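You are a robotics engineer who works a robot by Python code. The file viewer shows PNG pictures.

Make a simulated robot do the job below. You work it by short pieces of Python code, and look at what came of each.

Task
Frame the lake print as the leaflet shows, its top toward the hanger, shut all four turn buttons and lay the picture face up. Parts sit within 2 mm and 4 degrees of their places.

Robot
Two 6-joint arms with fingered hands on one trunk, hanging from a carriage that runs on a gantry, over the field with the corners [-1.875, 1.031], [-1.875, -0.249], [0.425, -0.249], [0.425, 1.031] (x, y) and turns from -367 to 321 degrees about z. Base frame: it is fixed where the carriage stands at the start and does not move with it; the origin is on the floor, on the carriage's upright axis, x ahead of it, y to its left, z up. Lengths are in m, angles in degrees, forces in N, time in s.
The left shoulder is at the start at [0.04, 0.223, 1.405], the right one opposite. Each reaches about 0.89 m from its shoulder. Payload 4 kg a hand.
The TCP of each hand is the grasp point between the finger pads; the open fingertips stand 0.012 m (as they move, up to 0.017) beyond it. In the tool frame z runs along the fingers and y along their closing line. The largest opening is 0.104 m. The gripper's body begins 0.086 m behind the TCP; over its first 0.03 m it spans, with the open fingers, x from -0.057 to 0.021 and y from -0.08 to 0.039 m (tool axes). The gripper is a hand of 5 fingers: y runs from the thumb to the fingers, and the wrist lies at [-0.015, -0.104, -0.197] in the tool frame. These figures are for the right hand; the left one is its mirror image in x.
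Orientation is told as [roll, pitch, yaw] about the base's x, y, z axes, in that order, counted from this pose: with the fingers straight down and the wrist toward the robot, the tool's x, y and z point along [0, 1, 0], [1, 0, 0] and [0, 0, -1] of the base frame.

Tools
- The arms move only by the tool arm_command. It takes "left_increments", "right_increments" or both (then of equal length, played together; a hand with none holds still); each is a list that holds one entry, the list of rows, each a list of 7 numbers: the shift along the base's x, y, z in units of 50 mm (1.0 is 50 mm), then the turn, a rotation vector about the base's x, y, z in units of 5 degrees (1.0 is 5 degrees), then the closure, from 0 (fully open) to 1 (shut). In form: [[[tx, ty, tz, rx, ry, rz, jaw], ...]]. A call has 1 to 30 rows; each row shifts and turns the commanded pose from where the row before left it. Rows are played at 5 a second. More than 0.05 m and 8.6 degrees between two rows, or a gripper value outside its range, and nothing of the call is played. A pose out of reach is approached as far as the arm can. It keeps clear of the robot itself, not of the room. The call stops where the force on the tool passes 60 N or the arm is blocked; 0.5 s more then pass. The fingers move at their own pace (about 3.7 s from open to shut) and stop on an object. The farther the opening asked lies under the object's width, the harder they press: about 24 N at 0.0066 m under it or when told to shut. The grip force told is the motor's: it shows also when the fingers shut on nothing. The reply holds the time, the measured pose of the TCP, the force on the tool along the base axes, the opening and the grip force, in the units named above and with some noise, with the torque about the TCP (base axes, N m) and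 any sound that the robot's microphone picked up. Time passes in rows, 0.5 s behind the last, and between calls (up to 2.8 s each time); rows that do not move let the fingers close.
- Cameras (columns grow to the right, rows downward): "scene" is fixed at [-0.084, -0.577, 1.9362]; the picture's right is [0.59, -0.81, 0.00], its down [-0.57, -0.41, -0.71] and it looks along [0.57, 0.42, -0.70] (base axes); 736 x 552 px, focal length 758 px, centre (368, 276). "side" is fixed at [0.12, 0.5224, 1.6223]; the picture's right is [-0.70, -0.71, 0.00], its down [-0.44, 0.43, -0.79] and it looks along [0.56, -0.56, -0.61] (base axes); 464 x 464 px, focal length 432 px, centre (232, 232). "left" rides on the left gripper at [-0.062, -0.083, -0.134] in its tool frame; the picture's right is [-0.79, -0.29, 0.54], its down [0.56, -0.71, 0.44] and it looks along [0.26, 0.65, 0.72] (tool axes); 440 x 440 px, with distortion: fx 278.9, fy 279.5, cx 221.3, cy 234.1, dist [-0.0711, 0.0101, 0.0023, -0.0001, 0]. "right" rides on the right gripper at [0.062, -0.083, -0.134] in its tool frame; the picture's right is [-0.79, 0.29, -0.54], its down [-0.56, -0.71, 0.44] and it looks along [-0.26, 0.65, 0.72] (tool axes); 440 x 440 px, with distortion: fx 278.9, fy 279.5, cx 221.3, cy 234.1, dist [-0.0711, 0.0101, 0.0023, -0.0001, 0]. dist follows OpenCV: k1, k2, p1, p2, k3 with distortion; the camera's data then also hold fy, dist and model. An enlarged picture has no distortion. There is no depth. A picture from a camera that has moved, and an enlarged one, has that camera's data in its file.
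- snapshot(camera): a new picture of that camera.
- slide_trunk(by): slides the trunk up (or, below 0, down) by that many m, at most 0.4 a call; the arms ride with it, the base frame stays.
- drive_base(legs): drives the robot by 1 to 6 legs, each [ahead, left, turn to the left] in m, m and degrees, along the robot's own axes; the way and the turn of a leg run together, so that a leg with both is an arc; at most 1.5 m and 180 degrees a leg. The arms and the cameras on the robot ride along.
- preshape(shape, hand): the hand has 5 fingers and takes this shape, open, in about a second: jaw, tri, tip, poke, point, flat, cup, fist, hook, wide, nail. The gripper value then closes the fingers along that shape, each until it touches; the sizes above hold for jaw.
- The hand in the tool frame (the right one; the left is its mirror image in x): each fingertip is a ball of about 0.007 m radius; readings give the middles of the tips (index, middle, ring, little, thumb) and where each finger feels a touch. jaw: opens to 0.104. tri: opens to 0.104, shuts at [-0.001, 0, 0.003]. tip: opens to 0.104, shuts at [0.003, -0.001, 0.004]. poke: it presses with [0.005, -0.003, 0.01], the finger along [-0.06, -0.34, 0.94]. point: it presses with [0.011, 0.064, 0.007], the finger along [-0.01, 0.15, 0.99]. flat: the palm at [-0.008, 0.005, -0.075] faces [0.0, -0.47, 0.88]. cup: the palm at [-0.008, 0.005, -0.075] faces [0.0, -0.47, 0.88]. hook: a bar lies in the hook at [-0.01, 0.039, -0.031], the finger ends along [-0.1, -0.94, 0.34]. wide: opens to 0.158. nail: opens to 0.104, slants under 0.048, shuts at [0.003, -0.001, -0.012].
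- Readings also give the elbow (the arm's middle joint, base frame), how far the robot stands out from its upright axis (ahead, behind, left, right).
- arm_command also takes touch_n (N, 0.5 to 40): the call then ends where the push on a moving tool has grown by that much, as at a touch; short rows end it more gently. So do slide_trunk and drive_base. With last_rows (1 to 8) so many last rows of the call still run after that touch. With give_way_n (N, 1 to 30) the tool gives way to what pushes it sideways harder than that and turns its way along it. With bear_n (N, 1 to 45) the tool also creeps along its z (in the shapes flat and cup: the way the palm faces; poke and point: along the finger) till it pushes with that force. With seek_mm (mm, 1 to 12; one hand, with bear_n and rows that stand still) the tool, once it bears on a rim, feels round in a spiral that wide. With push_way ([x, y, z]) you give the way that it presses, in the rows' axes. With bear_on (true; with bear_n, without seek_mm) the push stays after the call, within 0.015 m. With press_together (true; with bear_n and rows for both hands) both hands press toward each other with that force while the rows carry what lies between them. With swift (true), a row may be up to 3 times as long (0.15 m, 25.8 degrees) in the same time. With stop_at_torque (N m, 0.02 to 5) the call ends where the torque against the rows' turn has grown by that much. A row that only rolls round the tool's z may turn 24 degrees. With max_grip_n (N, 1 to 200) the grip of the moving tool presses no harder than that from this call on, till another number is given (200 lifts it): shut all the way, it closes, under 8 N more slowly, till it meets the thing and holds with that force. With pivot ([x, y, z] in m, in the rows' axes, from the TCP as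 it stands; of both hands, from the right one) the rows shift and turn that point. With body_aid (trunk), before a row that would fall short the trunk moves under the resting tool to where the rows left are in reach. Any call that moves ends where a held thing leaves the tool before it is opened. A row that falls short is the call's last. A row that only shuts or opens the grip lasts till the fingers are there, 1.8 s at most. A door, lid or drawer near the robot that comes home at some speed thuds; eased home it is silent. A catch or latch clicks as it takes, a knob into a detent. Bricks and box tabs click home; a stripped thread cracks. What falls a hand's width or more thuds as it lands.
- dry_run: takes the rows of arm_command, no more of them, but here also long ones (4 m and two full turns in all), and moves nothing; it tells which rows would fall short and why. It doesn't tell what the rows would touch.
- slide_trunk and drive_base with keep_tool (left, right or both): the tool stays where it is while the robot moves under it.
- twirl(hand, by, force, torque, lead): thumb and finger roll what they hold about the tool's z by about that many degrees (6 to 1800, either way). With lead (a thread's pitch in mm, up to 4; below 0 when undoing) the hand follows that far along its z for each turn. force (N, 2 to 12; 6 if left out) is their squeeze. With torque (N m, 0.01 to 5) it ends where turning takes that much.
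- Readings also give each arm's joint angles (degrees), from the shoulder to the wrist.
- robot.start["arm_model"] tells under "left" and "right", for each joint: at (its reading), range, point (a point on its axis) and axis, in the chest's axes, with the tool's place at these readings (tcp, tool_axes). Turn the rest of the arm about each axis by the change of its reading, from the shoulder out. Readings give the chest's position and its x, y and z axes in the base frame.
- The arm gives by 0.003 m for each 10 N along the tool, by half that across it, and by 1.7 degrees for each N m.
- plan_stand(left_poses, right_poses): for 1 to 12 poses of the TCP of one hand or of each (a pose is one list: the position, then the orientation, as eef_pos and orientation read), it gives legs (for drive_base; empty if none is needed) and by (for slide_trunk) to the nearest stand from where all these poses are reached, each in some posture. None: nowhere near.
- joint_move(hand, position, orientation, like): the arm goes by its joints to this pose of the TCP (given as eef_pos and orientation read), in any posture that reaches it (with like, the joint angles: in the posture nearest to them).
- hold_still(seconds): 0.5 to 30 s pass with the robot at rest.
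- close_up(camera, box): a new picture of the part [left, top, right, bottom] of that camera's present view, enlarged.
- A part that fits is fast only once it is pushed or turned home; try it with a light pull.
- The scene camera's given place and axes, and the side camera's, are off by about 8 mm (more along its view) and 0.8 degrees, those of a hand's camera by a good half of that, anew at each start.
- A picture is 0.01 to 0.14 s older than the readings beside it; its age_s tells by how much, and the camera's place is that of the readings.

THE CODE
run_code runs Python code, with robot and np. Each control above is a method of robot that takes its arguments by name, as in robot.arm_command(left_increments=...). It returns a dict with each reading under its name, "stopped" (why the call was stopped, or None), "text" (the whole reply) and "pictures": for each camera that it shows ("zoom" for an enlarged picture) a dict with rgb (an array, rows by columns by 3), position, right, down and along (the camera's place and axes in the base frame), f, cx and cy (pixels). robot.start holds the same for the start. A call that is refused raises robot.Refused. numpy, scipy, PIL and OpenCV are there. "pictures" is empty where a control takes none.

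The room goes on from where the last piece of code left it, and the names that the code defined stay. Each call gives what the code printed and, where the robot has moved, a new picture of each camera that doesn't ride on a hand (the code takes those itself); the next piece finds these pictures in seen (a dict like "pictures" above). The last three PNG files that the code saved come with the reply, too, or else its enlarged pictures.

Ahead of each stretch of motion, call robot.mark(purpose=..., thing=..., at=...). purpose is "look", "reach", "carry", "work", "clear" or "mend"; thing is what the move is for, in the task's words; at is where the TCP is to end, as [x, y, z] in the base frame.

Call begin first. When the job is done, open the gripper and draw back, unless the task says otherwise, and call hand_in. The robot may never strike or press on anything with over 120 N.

Request:
begin()

```text
The code runs in /workdir/runs/start0.
t: 0.0
left_eef_pos: [0.5922, 0.4248, 1.1435]
left_orientation: [0.1, -0.1, 0.0]
left_contact_force: [-1.1, 0.3, -0.2]
left_moment: [-0.02, -0.02, 0.0]
left_finger_gap: 0.104
left_grip_force: 0.1
left_shape: jaw
left_fingertips: [[-0.0106, 0.058, 0.0031], [0.01, 0.0588, 0.0042], [0.031, 0.0596, -0.0001], [0.0548, 0.0551, -0.0176], [0.0003, -0.0589, 0.0022]]
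left_joint angles: [32.2, 27.7, 0.0, 97.9, 27.6, -92.1, 3.7]
left_elbow: [0.2288, 0.3842, 1.1656]
right_eef_pos: [0.4584, -0.42, 1.1427]
right_orientation: [0.0, 0.1, 0.0]
right_contact_force: [0.7, 0.5, 0.1]
right_moment: [0.02, -0.03, -0.02]
right_finger_gap: 0.1038
right_grip_force: 0.0
right_shape: jaw
right_fingertips: [[0.011, 0.0584, 0.0033], [-0.0104, 0.0588, 0.004], [-0.031, 0.0588, 0.0], [-0.0547, 0.0554, -0.0186], [0.0005, -0.0588, 0.0022]]
right_joint angles: [-7.1, 72.0, 0.0, 128.7, 48.3, -66.2, 40.6]
right_elbow: [0.0577, -0.5489, 1.2976]
trunk travel left (down, up): [-0.578, 0.222]
robot x, y, heading: [-0.0016, 0.0011, 0.0]
stands out: [0.668, 0.094, 0.487, 0.629]
chest position: [-0.0004, 0.0002, 1.4048]
chest axes: [[1.0, 0.0, 0.0], [0.0, 1.0, 0.0], [0.0, 0.0, 1.0]]
at 0 s; pictures: scene, side
```

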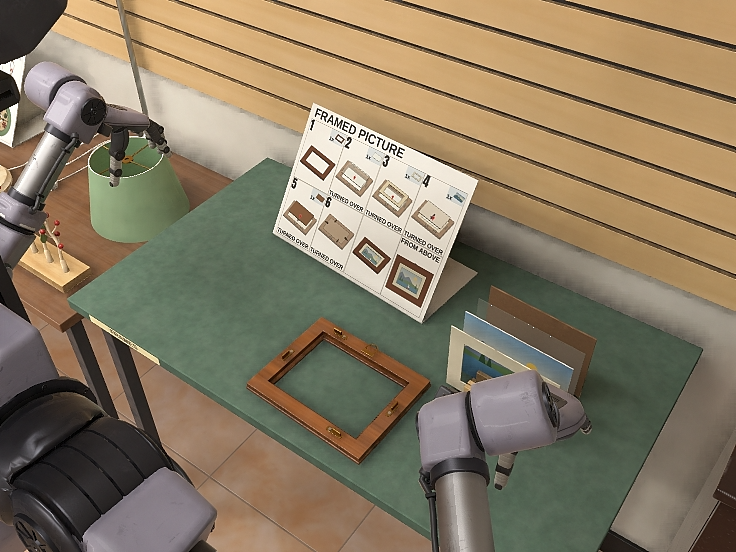

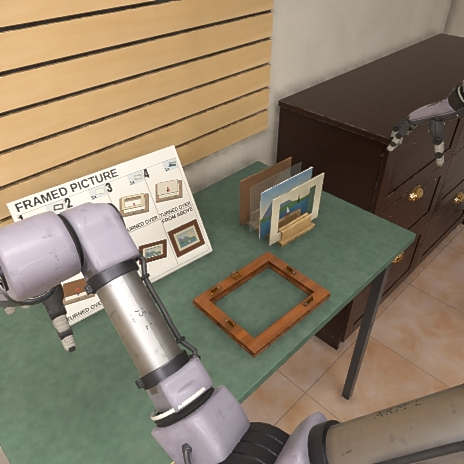

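```python
from PIL import Image
import json
def save(p,name,scale=1):
    im=Image.fromarray(np.asarray(p['rgb']).astype(np.uint8))
    if scale!=1: im=im.resize((int(im.width*scale),int(im.height*scale)),Image.LANCZOS)
    im.save(name)
def zoom(cam,box,name=None,scale=1):
    r=robot.close_up(camera=cam,box=box)
    p=r['pictures']['zoom']
    if name: save(p,name,scale)
    return p
print(robot.start.keys())
z1=zoom('scene',[270,95,490,325],'a.png')
print({k:(v if k!='rgb' else v.shape) for k,v in z1.items()})
z2=zoom('scene',[240,300,440,470],'b.png')
z3=zoom('side',[225,145,335,255],'c.png')
print(robot.start['arm_model'])
```

```text
dict_keys(['stopped', 'text', 't', 'left_eef_pos', 'left_orientation', 'left_contact_force', 'left_moment', 'left_finger_gap', 'left_grip_force', 'left_shape', 'left_fingertips', 'left_joint angles', 'left_elbow', 'right_eef_pos', 'right_orientation', 'right_contact_force', 'right_moment', 'right_finger_gap', 'right_grip_force', 'right_shape', 'right_fingertips', 'right_joint angles', 'right_elbow', 'trunk travel left (down, up)', 'robot x, y, heading', 'stands out', 'chest position', 'chest axes', 'pictures', 'arm_model'])
{'position': array([-0.084 , -0.577 ,  1.9362]), 'right': array([ 0.5865, -0.8099,  0.    ]), 'down': array([-0.5706, -0.4132, -0.7097]), 'along': array([ 0.5748,  0.4163, -0.7045]), 'f': 1819.9, 'cx': 339.2, 'cy': 434.4, 'age_s': 0.084, 'rgb': (552, 736, 3)}
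{'left': {'at': [32.17, 27.71, 0.0, 97.87, 27.6, -92.13, 3.69], 'range': [[-66.0, 170.0], [-23.0, 147.0], [0.0, 0.0], [2.0, 144.0], [-164.0, 164.0], [-115.0, 115.0], [-172.0, 172.0]], 'point': [[0.04, 0.1524, 0.0], [0.04, 0.223, 0.0], [0.0887, 0.271, -0.0773], [0.2278, 0.383, -0.2417], [0.322, 0.3907, -0.1997], [0.4877, 0.4397, -0.0649], [0.5208, 0.4398, -0.1089]], 'axis': [[0.0, -1.0, 0.0], [0.8464, 0.0, 0.5325], [0.0, 0.0, 0.0], [0.2476, -0.8853, -0.3936], [-0.7739, 0.0637, -0.6301], [-0.0506, -0.998, -0.0388], [-0.6021, -0.0005, 0.7984]], 'slides': [False, False, False, False, False, False, False], 'tcp': [0.5922, 0.4248, -0.2621], 'tool_axes': [[-0.0008, 1.0, 0.0], [1.0, 0.0008, 0.0004], [0.0004, 0.0, -1.0]]}, 'right': {'at': [-7.09, 72.02, 0.0, 128.74, 48.34, -66.2, 40.56], 'range': [[-66.0, 170.0], [-23.0, 147.0], [0.0, 0.0], [2.0, 144.0], [-164.0, 164.0], [-115.0, 115.0], [-172.0, 172.0]], 'point': [[0.04, -0.1523, 0.0], [0.04, -0.223, 0.0], [0.0361, -0.3212, -0.0316], [0.0569, -0.5503, -0.1091], [0.1537, -0.5139, -0.1093], [0.3538, -0.4364, -0.0647], [0.3869, -0.4364, -0.1087]], 'axis': [[0.0, -1.0, 0.0], [-0.9924, 0.0, 0.1234], [0.0, 0.0, 0.0], [0.1173, -0.3087, 0.9439], [0.7978, 0.5953, 0.0955], [0.5198, -0.7594, 0.3912], [0.6014, 0.0, -0.799]], 'slides': [False, False, False, False, False, False, False], 'tcp': [0.4581, -0.4214, -0.262], 'tool_axes': [[-0.0004, 1.0, -0.0003], [1.0, 0.0004, -0.0006], [-0.0006, -0.0003, -1.0]]}}
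at 0 s; pictures: a.png, b.png, c.png
```

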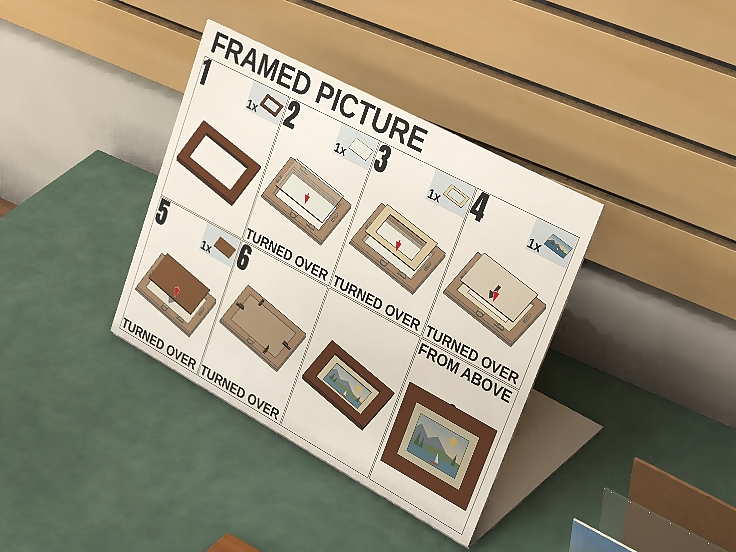

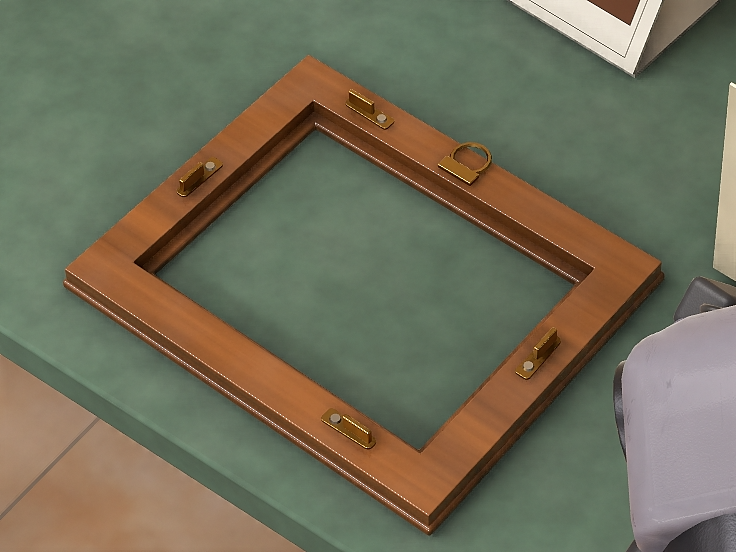

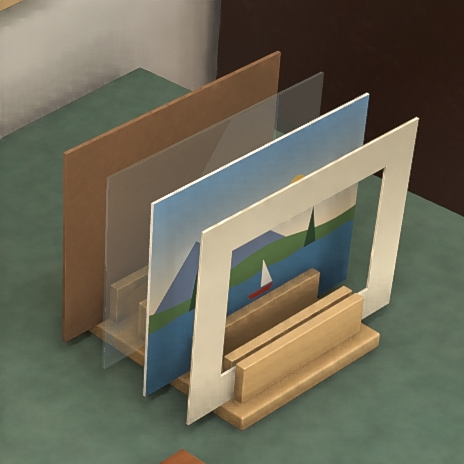

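```python
z=zoom('scene',[290,115,390,215],'a.png')
z=zoom('scene',[365,155,475,260],'b.png')
z=zoom('scene',[270,175,370,280],'c.png')
```

```text
at 0 s; pictures: a.png, b.png, c.png
```

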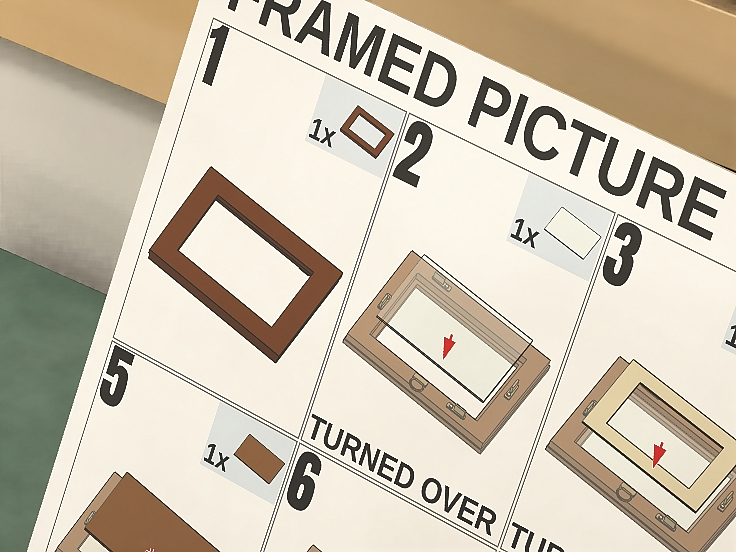

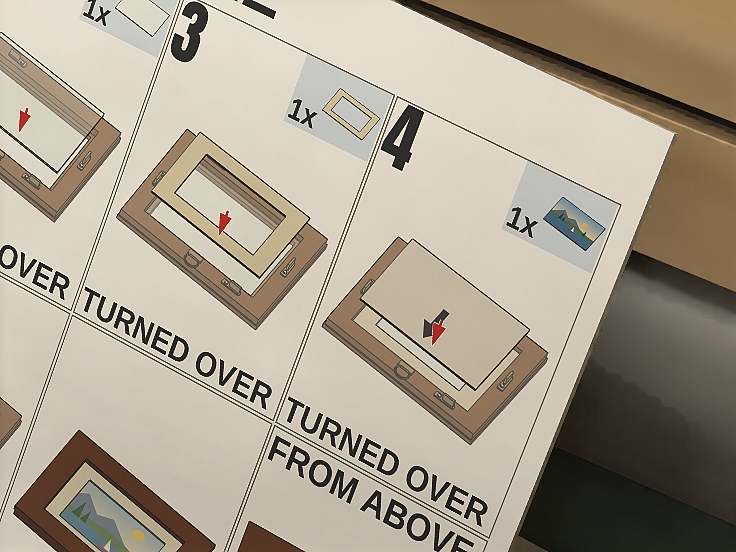

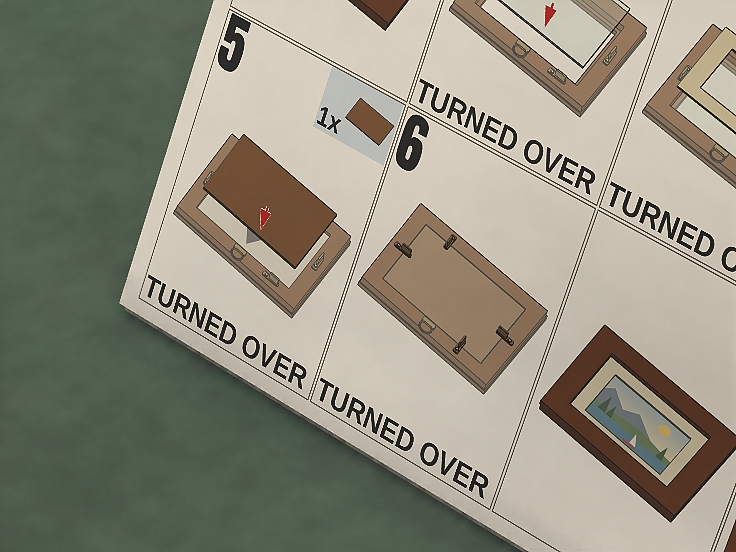

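```python
z=zoom('scene',[340,220,450,325],'a.png')
z=zoom('scene',[430,275,610,410],'b.png')
z=zoom('scene',[80,305,170,372],'c.png')
```

```text
at 0 s; pictures: a.png, b.png, c.png
```

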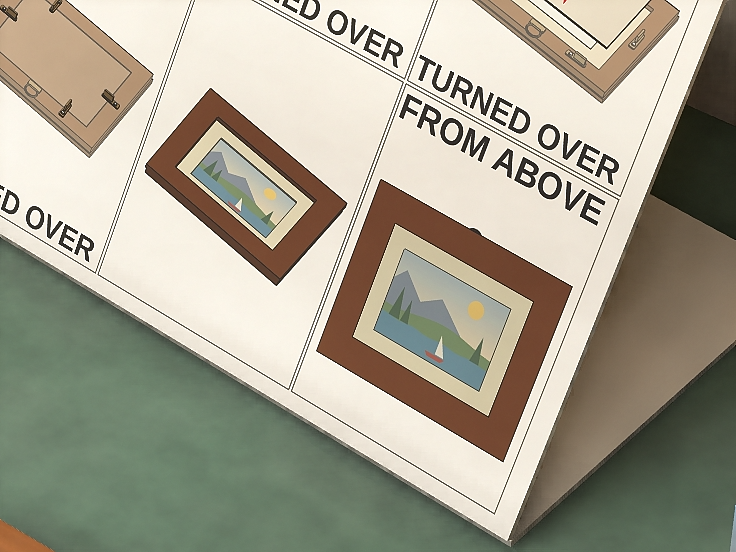

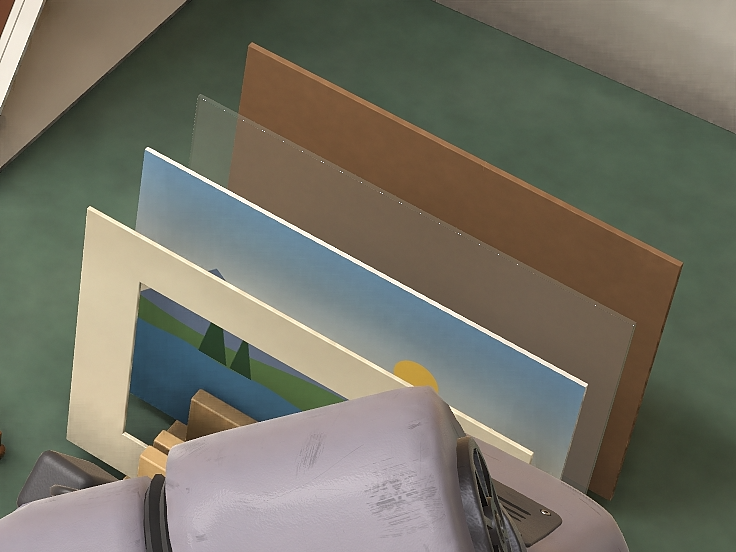

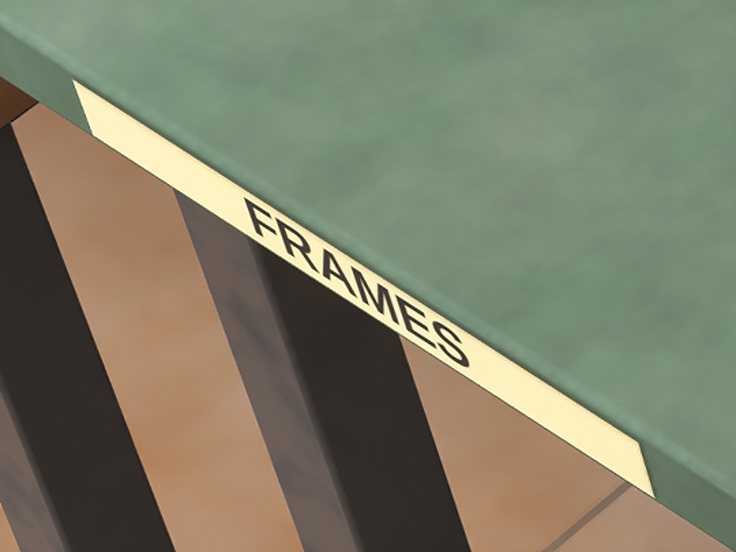

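```python
def snap(cam,name=None,scale=1):
    r=robot.snapshot(camera=cam)
    p=r['pictures'][cam]
    if name: save(p,name,scale)
    return p
pl=snap('left','a.png',2)
pr=snap('right','b.png',2)
print({k:(v if k!='rgb' else v.shape) for k,v in pr.items()})
zs=zoom('side',[185,230,340,385],'c.png',2)
```

```text
{'position': array([ 0.3754, -0.3605,  1.2768]), 'right': array([ 0.2888, -0.7884,  0.5432]), 'down': array([-0.7075, -0.558 , -0.4338]), 'along': array([ 0.6451, -0.259 , -0.7189]), 'f': 278.9, 'cx': 221.3, 'cy': 234.1, 'fy': 279.5, 'dist': array([-0.0711,  0.0101,  0.0023, -0.0001,  0.    ]), 'model': 'radial', 'age_s': 0.017, 'rgb': (440, 440, 3)}
at 0 s; pictures: a.png, b.png, c.png
```

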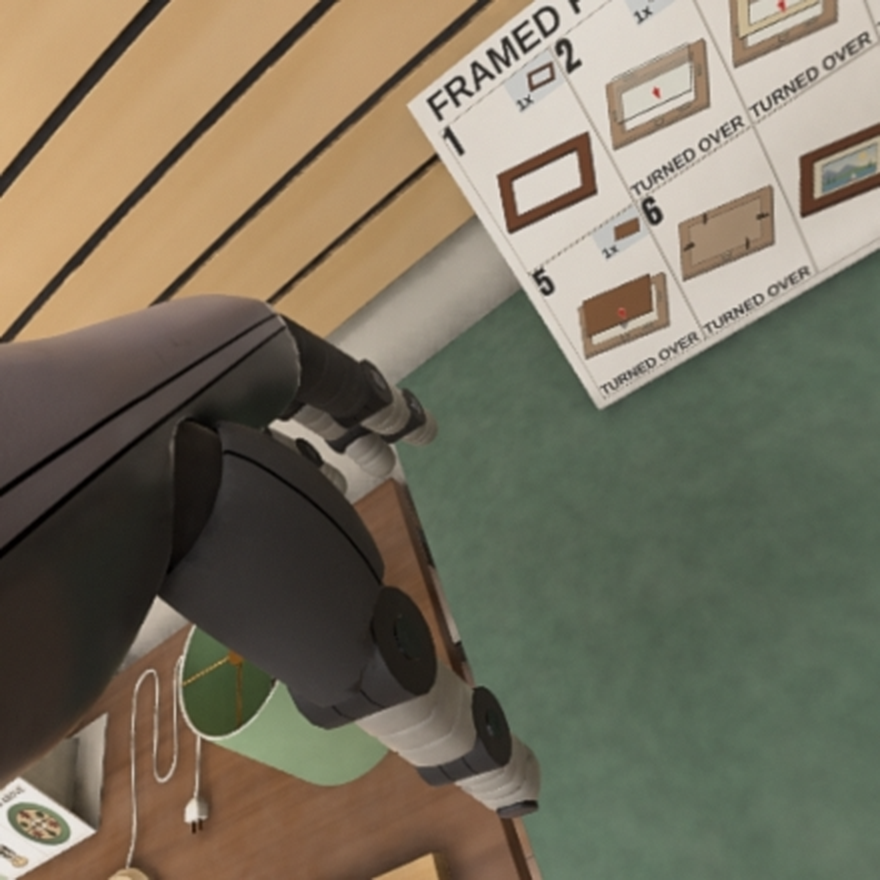

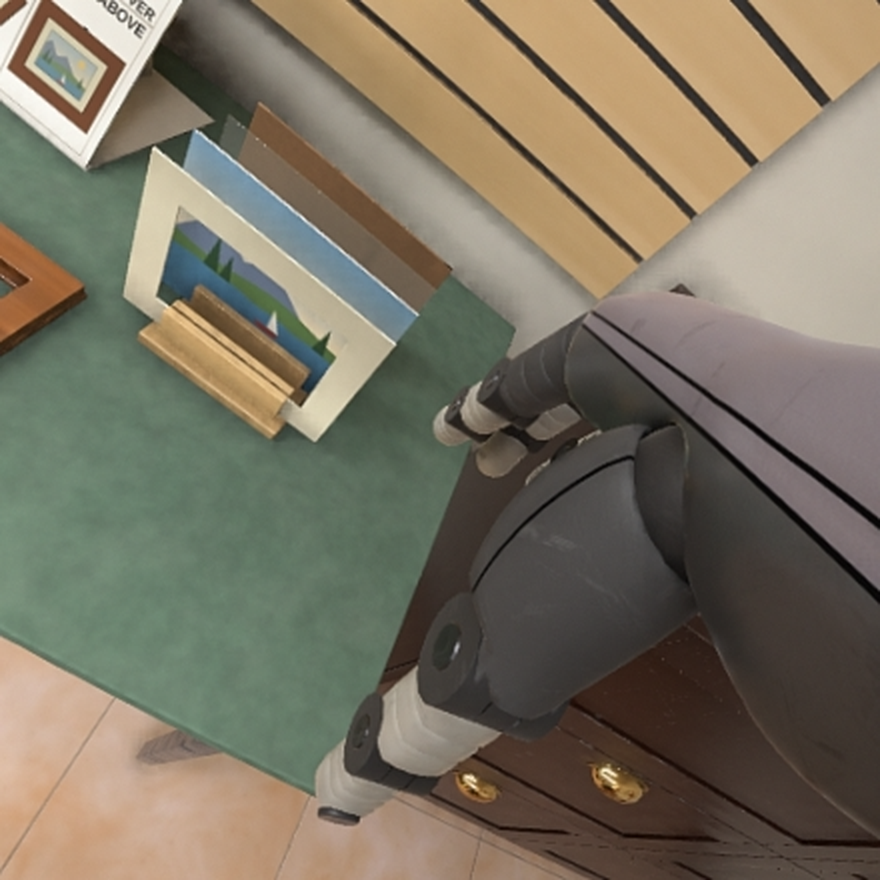

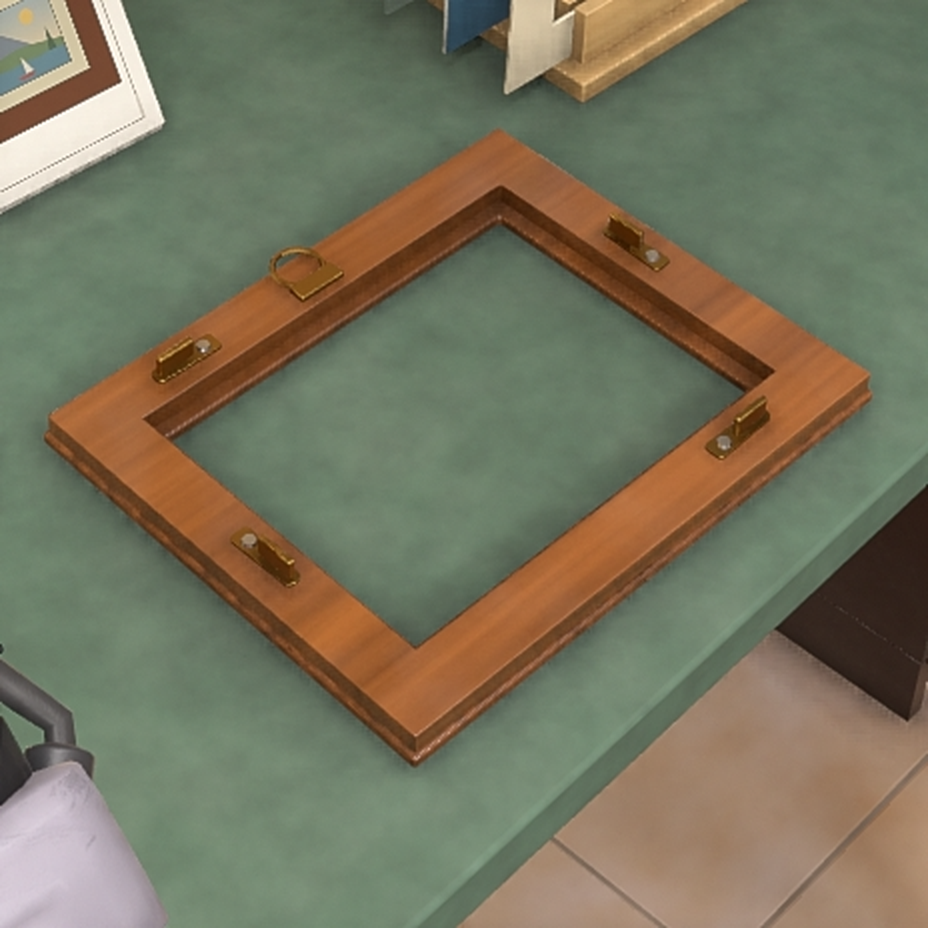

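```python
import cv2
def ray(p,u,v):
    if 'dist' in p and p.get('dist') is not None:
        K=np.array([[p['f'],0,p['cx']],[0,p.get('fy',p['f']),p['cy']],[0,0,1]])
        xy=cv2.undistortPoints(np.array([[[u,v]]],float),K,np.array(p['dist'],float))[0,0]
    else:
        xy=[(u-p['cx'])/p['f'],(v-p['cy'])/p['f']]
    d=np.array(p['along'])+xy[0]*np.array(p['right'])+xy[1]*np.array(p['down'])
    return np.array(p['position'],float),d/np.linalg.norm(d)
def tri(rs):
    A=np.zeros((3,3));b=np.zeros(3)
    for o,d in rs:
        M=np.eye(3)-np.outer(d,d);A+=M;b+=M@o
    X=np.linalg.solve(A,b)
    return X,[float(np.linalg.norm(np.cross(X-o,d))) for o,d in rs]
def onz(p,u,v,z):
    o,d=ray(p,u,v);return o+d*(z-o[2])/d[2]
def proj(p,X):
    X=np.atleast_2d(X)-p['position']
    c=np.stack([X@p['right'],X@p['down'],X@p['along']],1)
    if 'dist' in p and p.get('dist') is not None:
        K=np.array([[p['f'],0,p['cx']],[0,p.get('fy',p['f']),p['cy']],[0,0,1]])
        return cv2.projectPoints(c,np.zeros(3),np.zeros(3),K,np.array(p['dist'],float))[0][:,0]
    return np.stack([p['cx']+p['f']*c[:,0]/c[:,2],p['cy']+p['f']*c[:,1]/c[:,2]],1)
np.set_printoptions(precision=4,suppress=True,linewidth=150)
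S=[(308,55),(661,262),(429,516),(65,269),(314,100),(595,268),(420,453),(134,262)]
D=[(50,416),(498,128),(869,375),(415,739),(143,418),(500,185),(776,372),(415,648)]
for s,d in zip(S,D):
    print(tri([ray(z2,*s),ray(zs,d[0]/2,d[1]/2)]))
zr=zoom('scene',[430,275,610,410])
S=[(90,207),(533,452),(147,148),(587,384),(199,94),(636,322),(250,43),(683,264)]
D=[(203,232),(417,118),(151,202),(367,93),(107,177),(322,72),(65,152),(279,51)]
H=[(153,147),(397,343),(195,129),(417,315),(228,115),(436,292),(260,102),(453,269)]
for s,d,h in zip(S,D,H):
    print(tri([ray(zr,*s),ray(z3,*d)]),tri([ray(zr,*s),ray(z3,*d),ray(pr,h[0]/2,h[1]/2)]))
zh=zoom('right',[50,40,240,230],'a.png',2)
print({k:(v if k!='rgb' else v.shape) for k,v in zh.items()})
```

```text
(array([0.6827, 0.0807, 0.8468]), [0.017845651909268304, 0.017845651909268585])
(array([ 0.6721, -0.177 ,  0.8515]), [0.01697601668644085, 0.01697601668644087])
(array([ 0.4655, -0.1703,  0.8511]), [0.01491889411932865, 0.014918894119328572])
(array([0.4768, 0.0884, 0.845 ]), [0.015624799041675784, 0.01562479904167576])
(array([0.656 , 0.0549, 0.8471]), [0.017387944034506213, 0.017387944034506345])
(array([ 0.6471, -0.1497,  0.8505]), [0.016373737309351957, 0.016373737309352165])
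(array([ 0.4929, -0.1442,  0.8514]), [0.015147977238920071, 0.015147977238920418])
(array([0.5027, 0.0602, 0.8466]), [0.0162008957147663, 0.01620089571476623])
(array([ 0.6863, -0.199 ,  1.0018]), [0.016153765234663612, 0.01615376523466376]) (array([ 0.683 , -0.1938,  1.012 ]), [0.021949369784764392, 0.012039397667143606, 0.011039627868773237])
(array([ 0.6752, -0.3998,  1.0045]), [0.01490151109854209, 0.014901511098541917]) (array([ 0.6748, -0.3939,  1.011 ]), [0.020075040635009644, 0.010748027871110509, 0.010391234934933938])
(array([ 0.7292, -0.2004,  1.0018]), [0.017230601070980234, 0.017230601070980428]) (array([ 0.7257, -0.1957,  1.0119]), [0.02284023866168526, 0.013083163009804048, 0.010784774816998438])
(array([ 0.7175, -0.402 ,  1.0048]), [0.01553191898519048, 0.015531918985190457]) (array([ 0.7163, -0.396 ,  1.011 ]), [0.020211906014531916, 0.011933636284530674, 0.009665879398959755])
(array([ 0.7685, -0.2021,  1.0018]), [0.01707822892306525, 0.017078228923065236]) (array([ 0.7645, -0.1976,  1.012 ]), [0.022615922346263324, 0.0129946952426516, 0.010608357016652411])
(array([ 0.7574, -0.4041,  1.0042]), [0.015542433600385114, 0.01554243360038497]) (array([ 0.7559, -0.3986,  1.0107]), [0.020062280750586383, 0.011946751572791466, 0.009168517129196226])
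(array([ 0.8076, -0.2044,  1.002 ]), [0.01732337734825001, 0.01732337734825008]) (array([ 0.8036, -0.2003,  1.0126]), [0.02319122836744918, 0.01286093445043054, 0.011219988159096111])
(array([ 0.7969, -0.4064,  1.004 ]), [0.016048815434551795, 0.016048815434551868]) (array([ 0.7947, -0.4006,  1.0117]), [0.021198136849436437, 0.011918076188376916, 0.010101117736776404])
{'position': array([ 0.3754, -0.3605,  1.2768]), 'right': array([ 0.2888, -0.7884,  0.5432]), 'down': array([-0.7075, -0.558 , -0.4338]), 'along': array([ 0.6451, -0.259 , -0.7189]), 'f': 603.2, 'cx': 396.5, 'cy': 448.7, 'age_s': 0.017, 'rgb': (440, 440, 3)}
at 0 s; pictures: a.png
```

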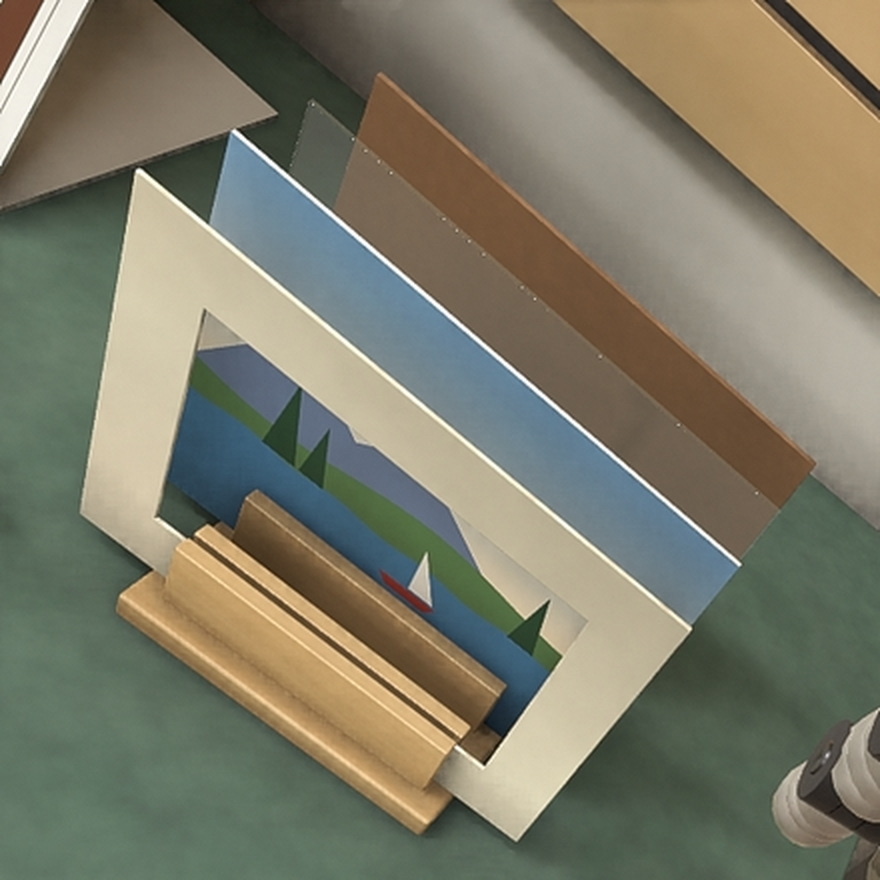

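```python
from scipy.spatial.transform import Rotation as Rot
R0=np.array([[0,1,0],[1,0,0],[0,0,-1.]]).T
def ori2R(o): return Rot.from_euler('xyz',o,degrees=True).as_matrix()@R0
def R2ori(R): return Rot.from_matrix(R@R0.T).as_euler('xyz',degrees=True)
st=robot.start
def tips(r,h): return np.array(r[h+'_eef_pos'])+np.array(r[h+'_fingertips'])@ori2R(r[h+'_orientation']).T
for h in('left','right'):
    for c in ('scene','side'):
        print(h,c,proj(st['pictures'][c],tips(st,h)).round(1).tolist())
def draw(p,pts,name,scale=1,col=(255,0,0)):
    im=cv2.resize(np.asarray(p['rgb']).astype(np.uint8),None,fx=scale,fy=scale,interpolation=cv2.INTER_CUBIC)
    for u,v in proj(p,pts):
        cv2.circle(im,(int(round((u+.5)*scale-.5)),int(round((v+.5)*scale-.5))),3,col,1)
    Image.fromarray(im).save(name)
za=zoom('scene',[85,110,205,200]);draw(za,tips(st,'left'),'a.png')
zb=zoom('scene',[480,405,610,502]);draw(zb,tips(st,'right'),'b.png')
zc=zoom('side',[375,90,460,175]);draw(zc,tips(st,'right'),'c.png',2)
```

```text
left scene [[165.7, 132.6], [158.4, 129.2], [150.4, 123.3], [137.8, 112.1], [112.1, 161.0]]
left side [[36.1, 299.8], [22.8, 307.2], [7.5, 312.5], [-12.2, 314.9], [67.2, 349.2]]
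right scene [[535.9, 395.0], [551.1, 403.2], [566.5, 409.2], [585.8, 411.5], [498.9, 463.6]]
right side [[391.5, 151.2], [395.7, 148.5], [400.3, 144.3], [408.2, 134.7], [441.2, 166.4]]
at 0 s; pictures: a.png, b.png, c.png
```

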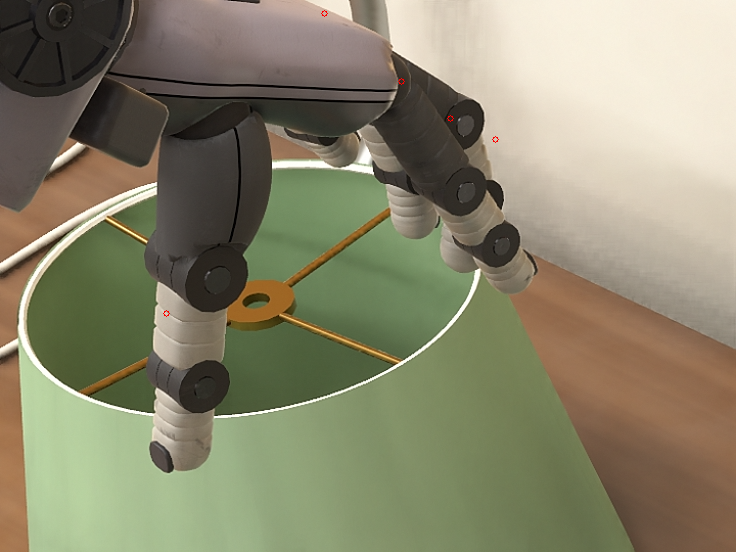

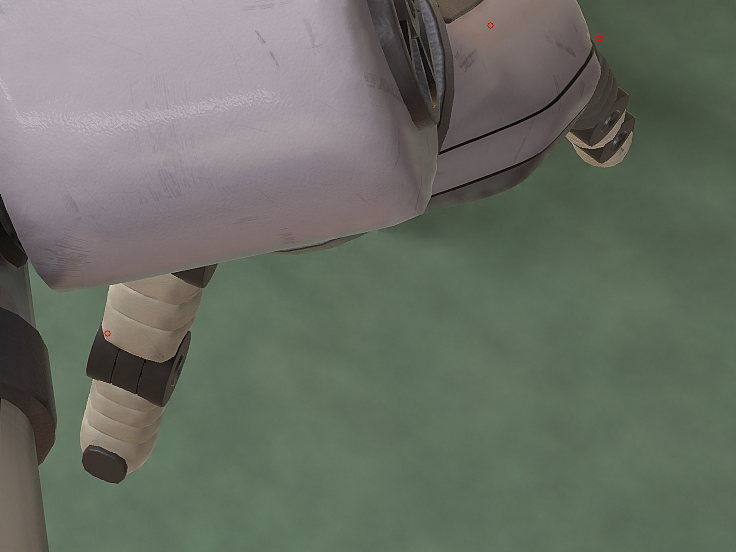

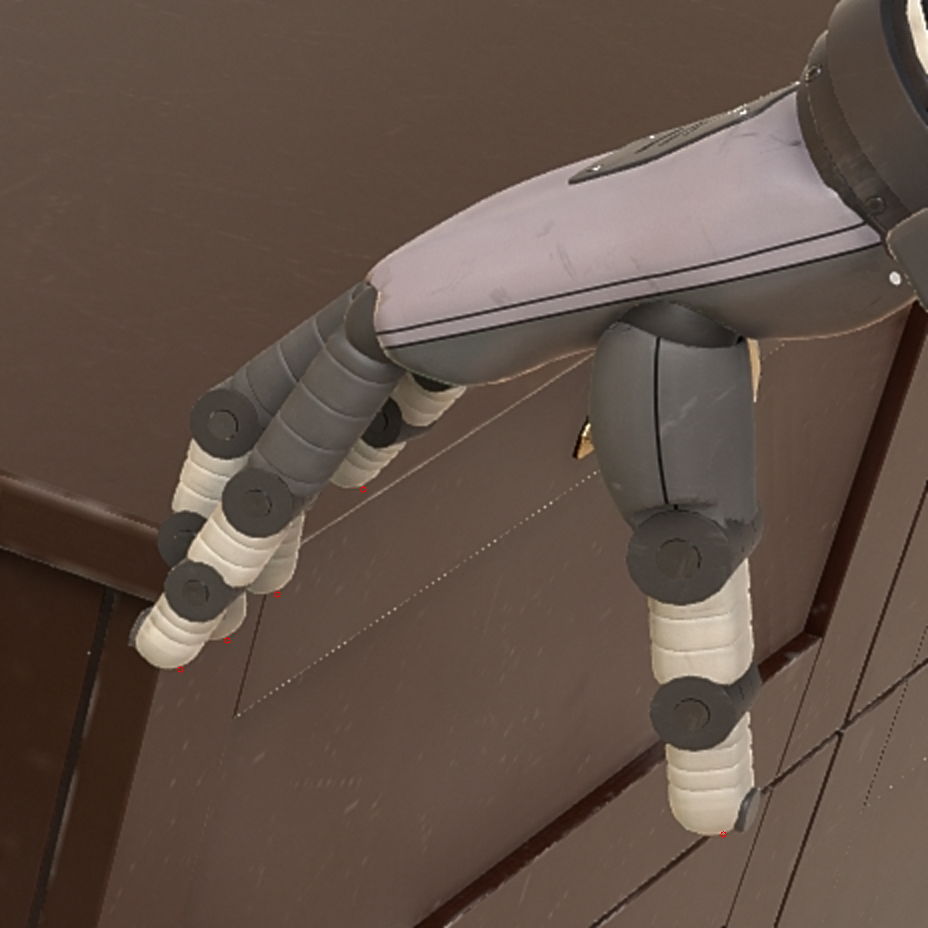

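```python
zd=zoom('side',[0,280,85,365]);draw(zd,tips(st,'left'),'a.png',2)
draw(pl,tips(st,'left'),'b.png',2)
draw(pr,tips(st,'right'),'c.png',2)
```

```text
at 0 s; pictures: a.png, b.png, c.png
```

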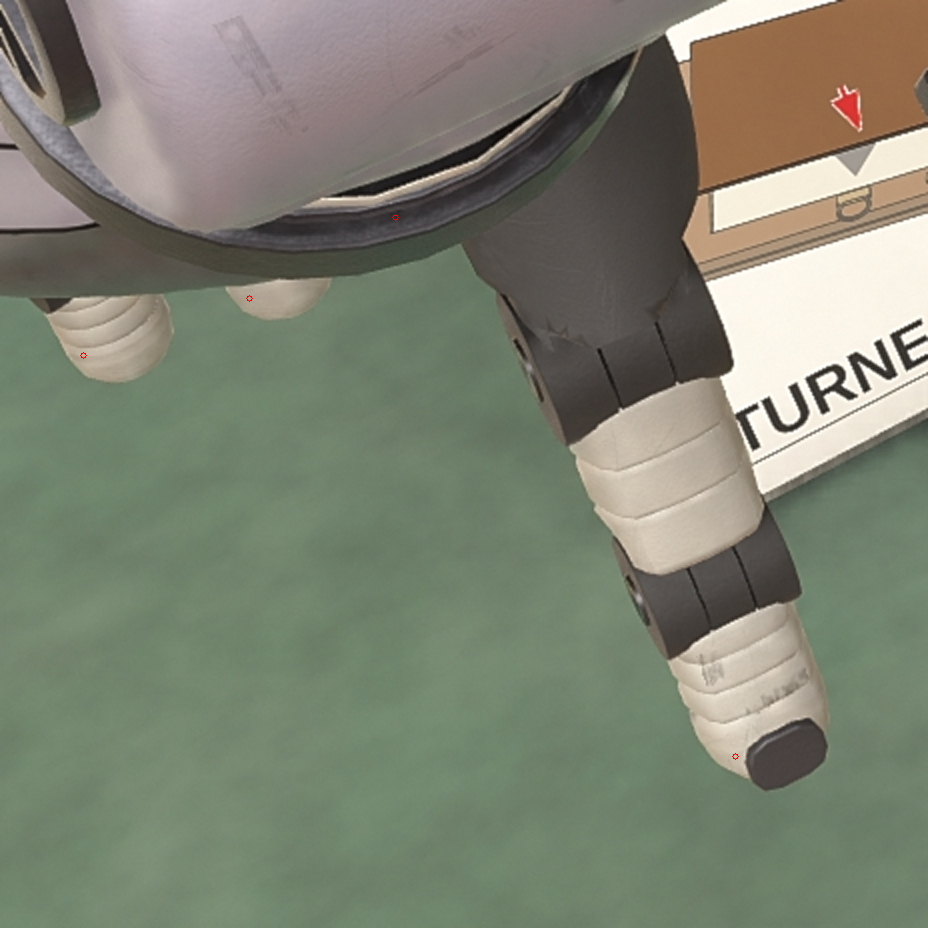

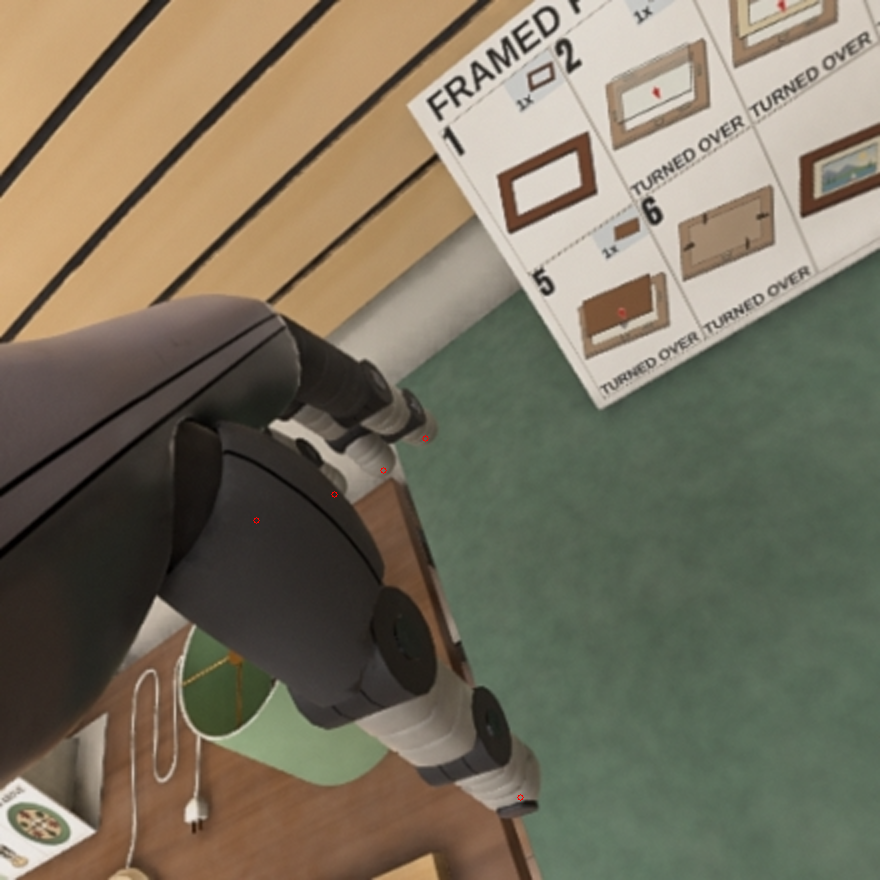

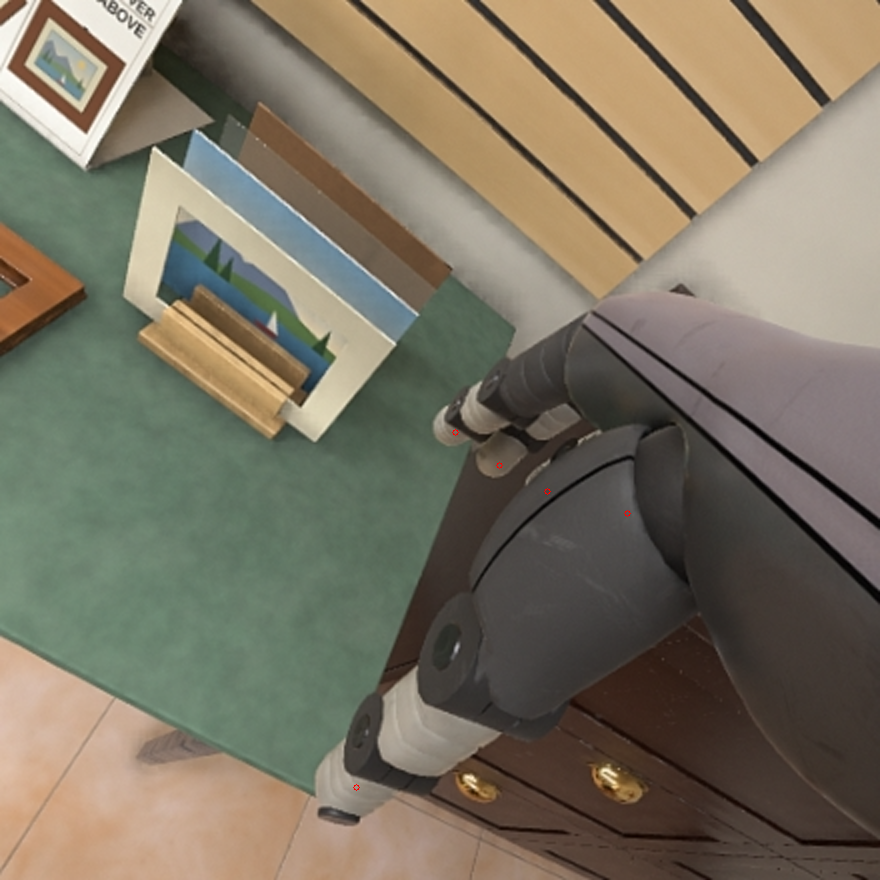

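```python
ze=zoom('side',[130,130,285,285],'a.png',2)
zf=zoom('side',[330,190,440,300],'b.png',2)
zg=zoom('left',[195,0,440,245],'c.png',2)
```

```text
at 0 s; pictures: a.png, b.png, c.png
```

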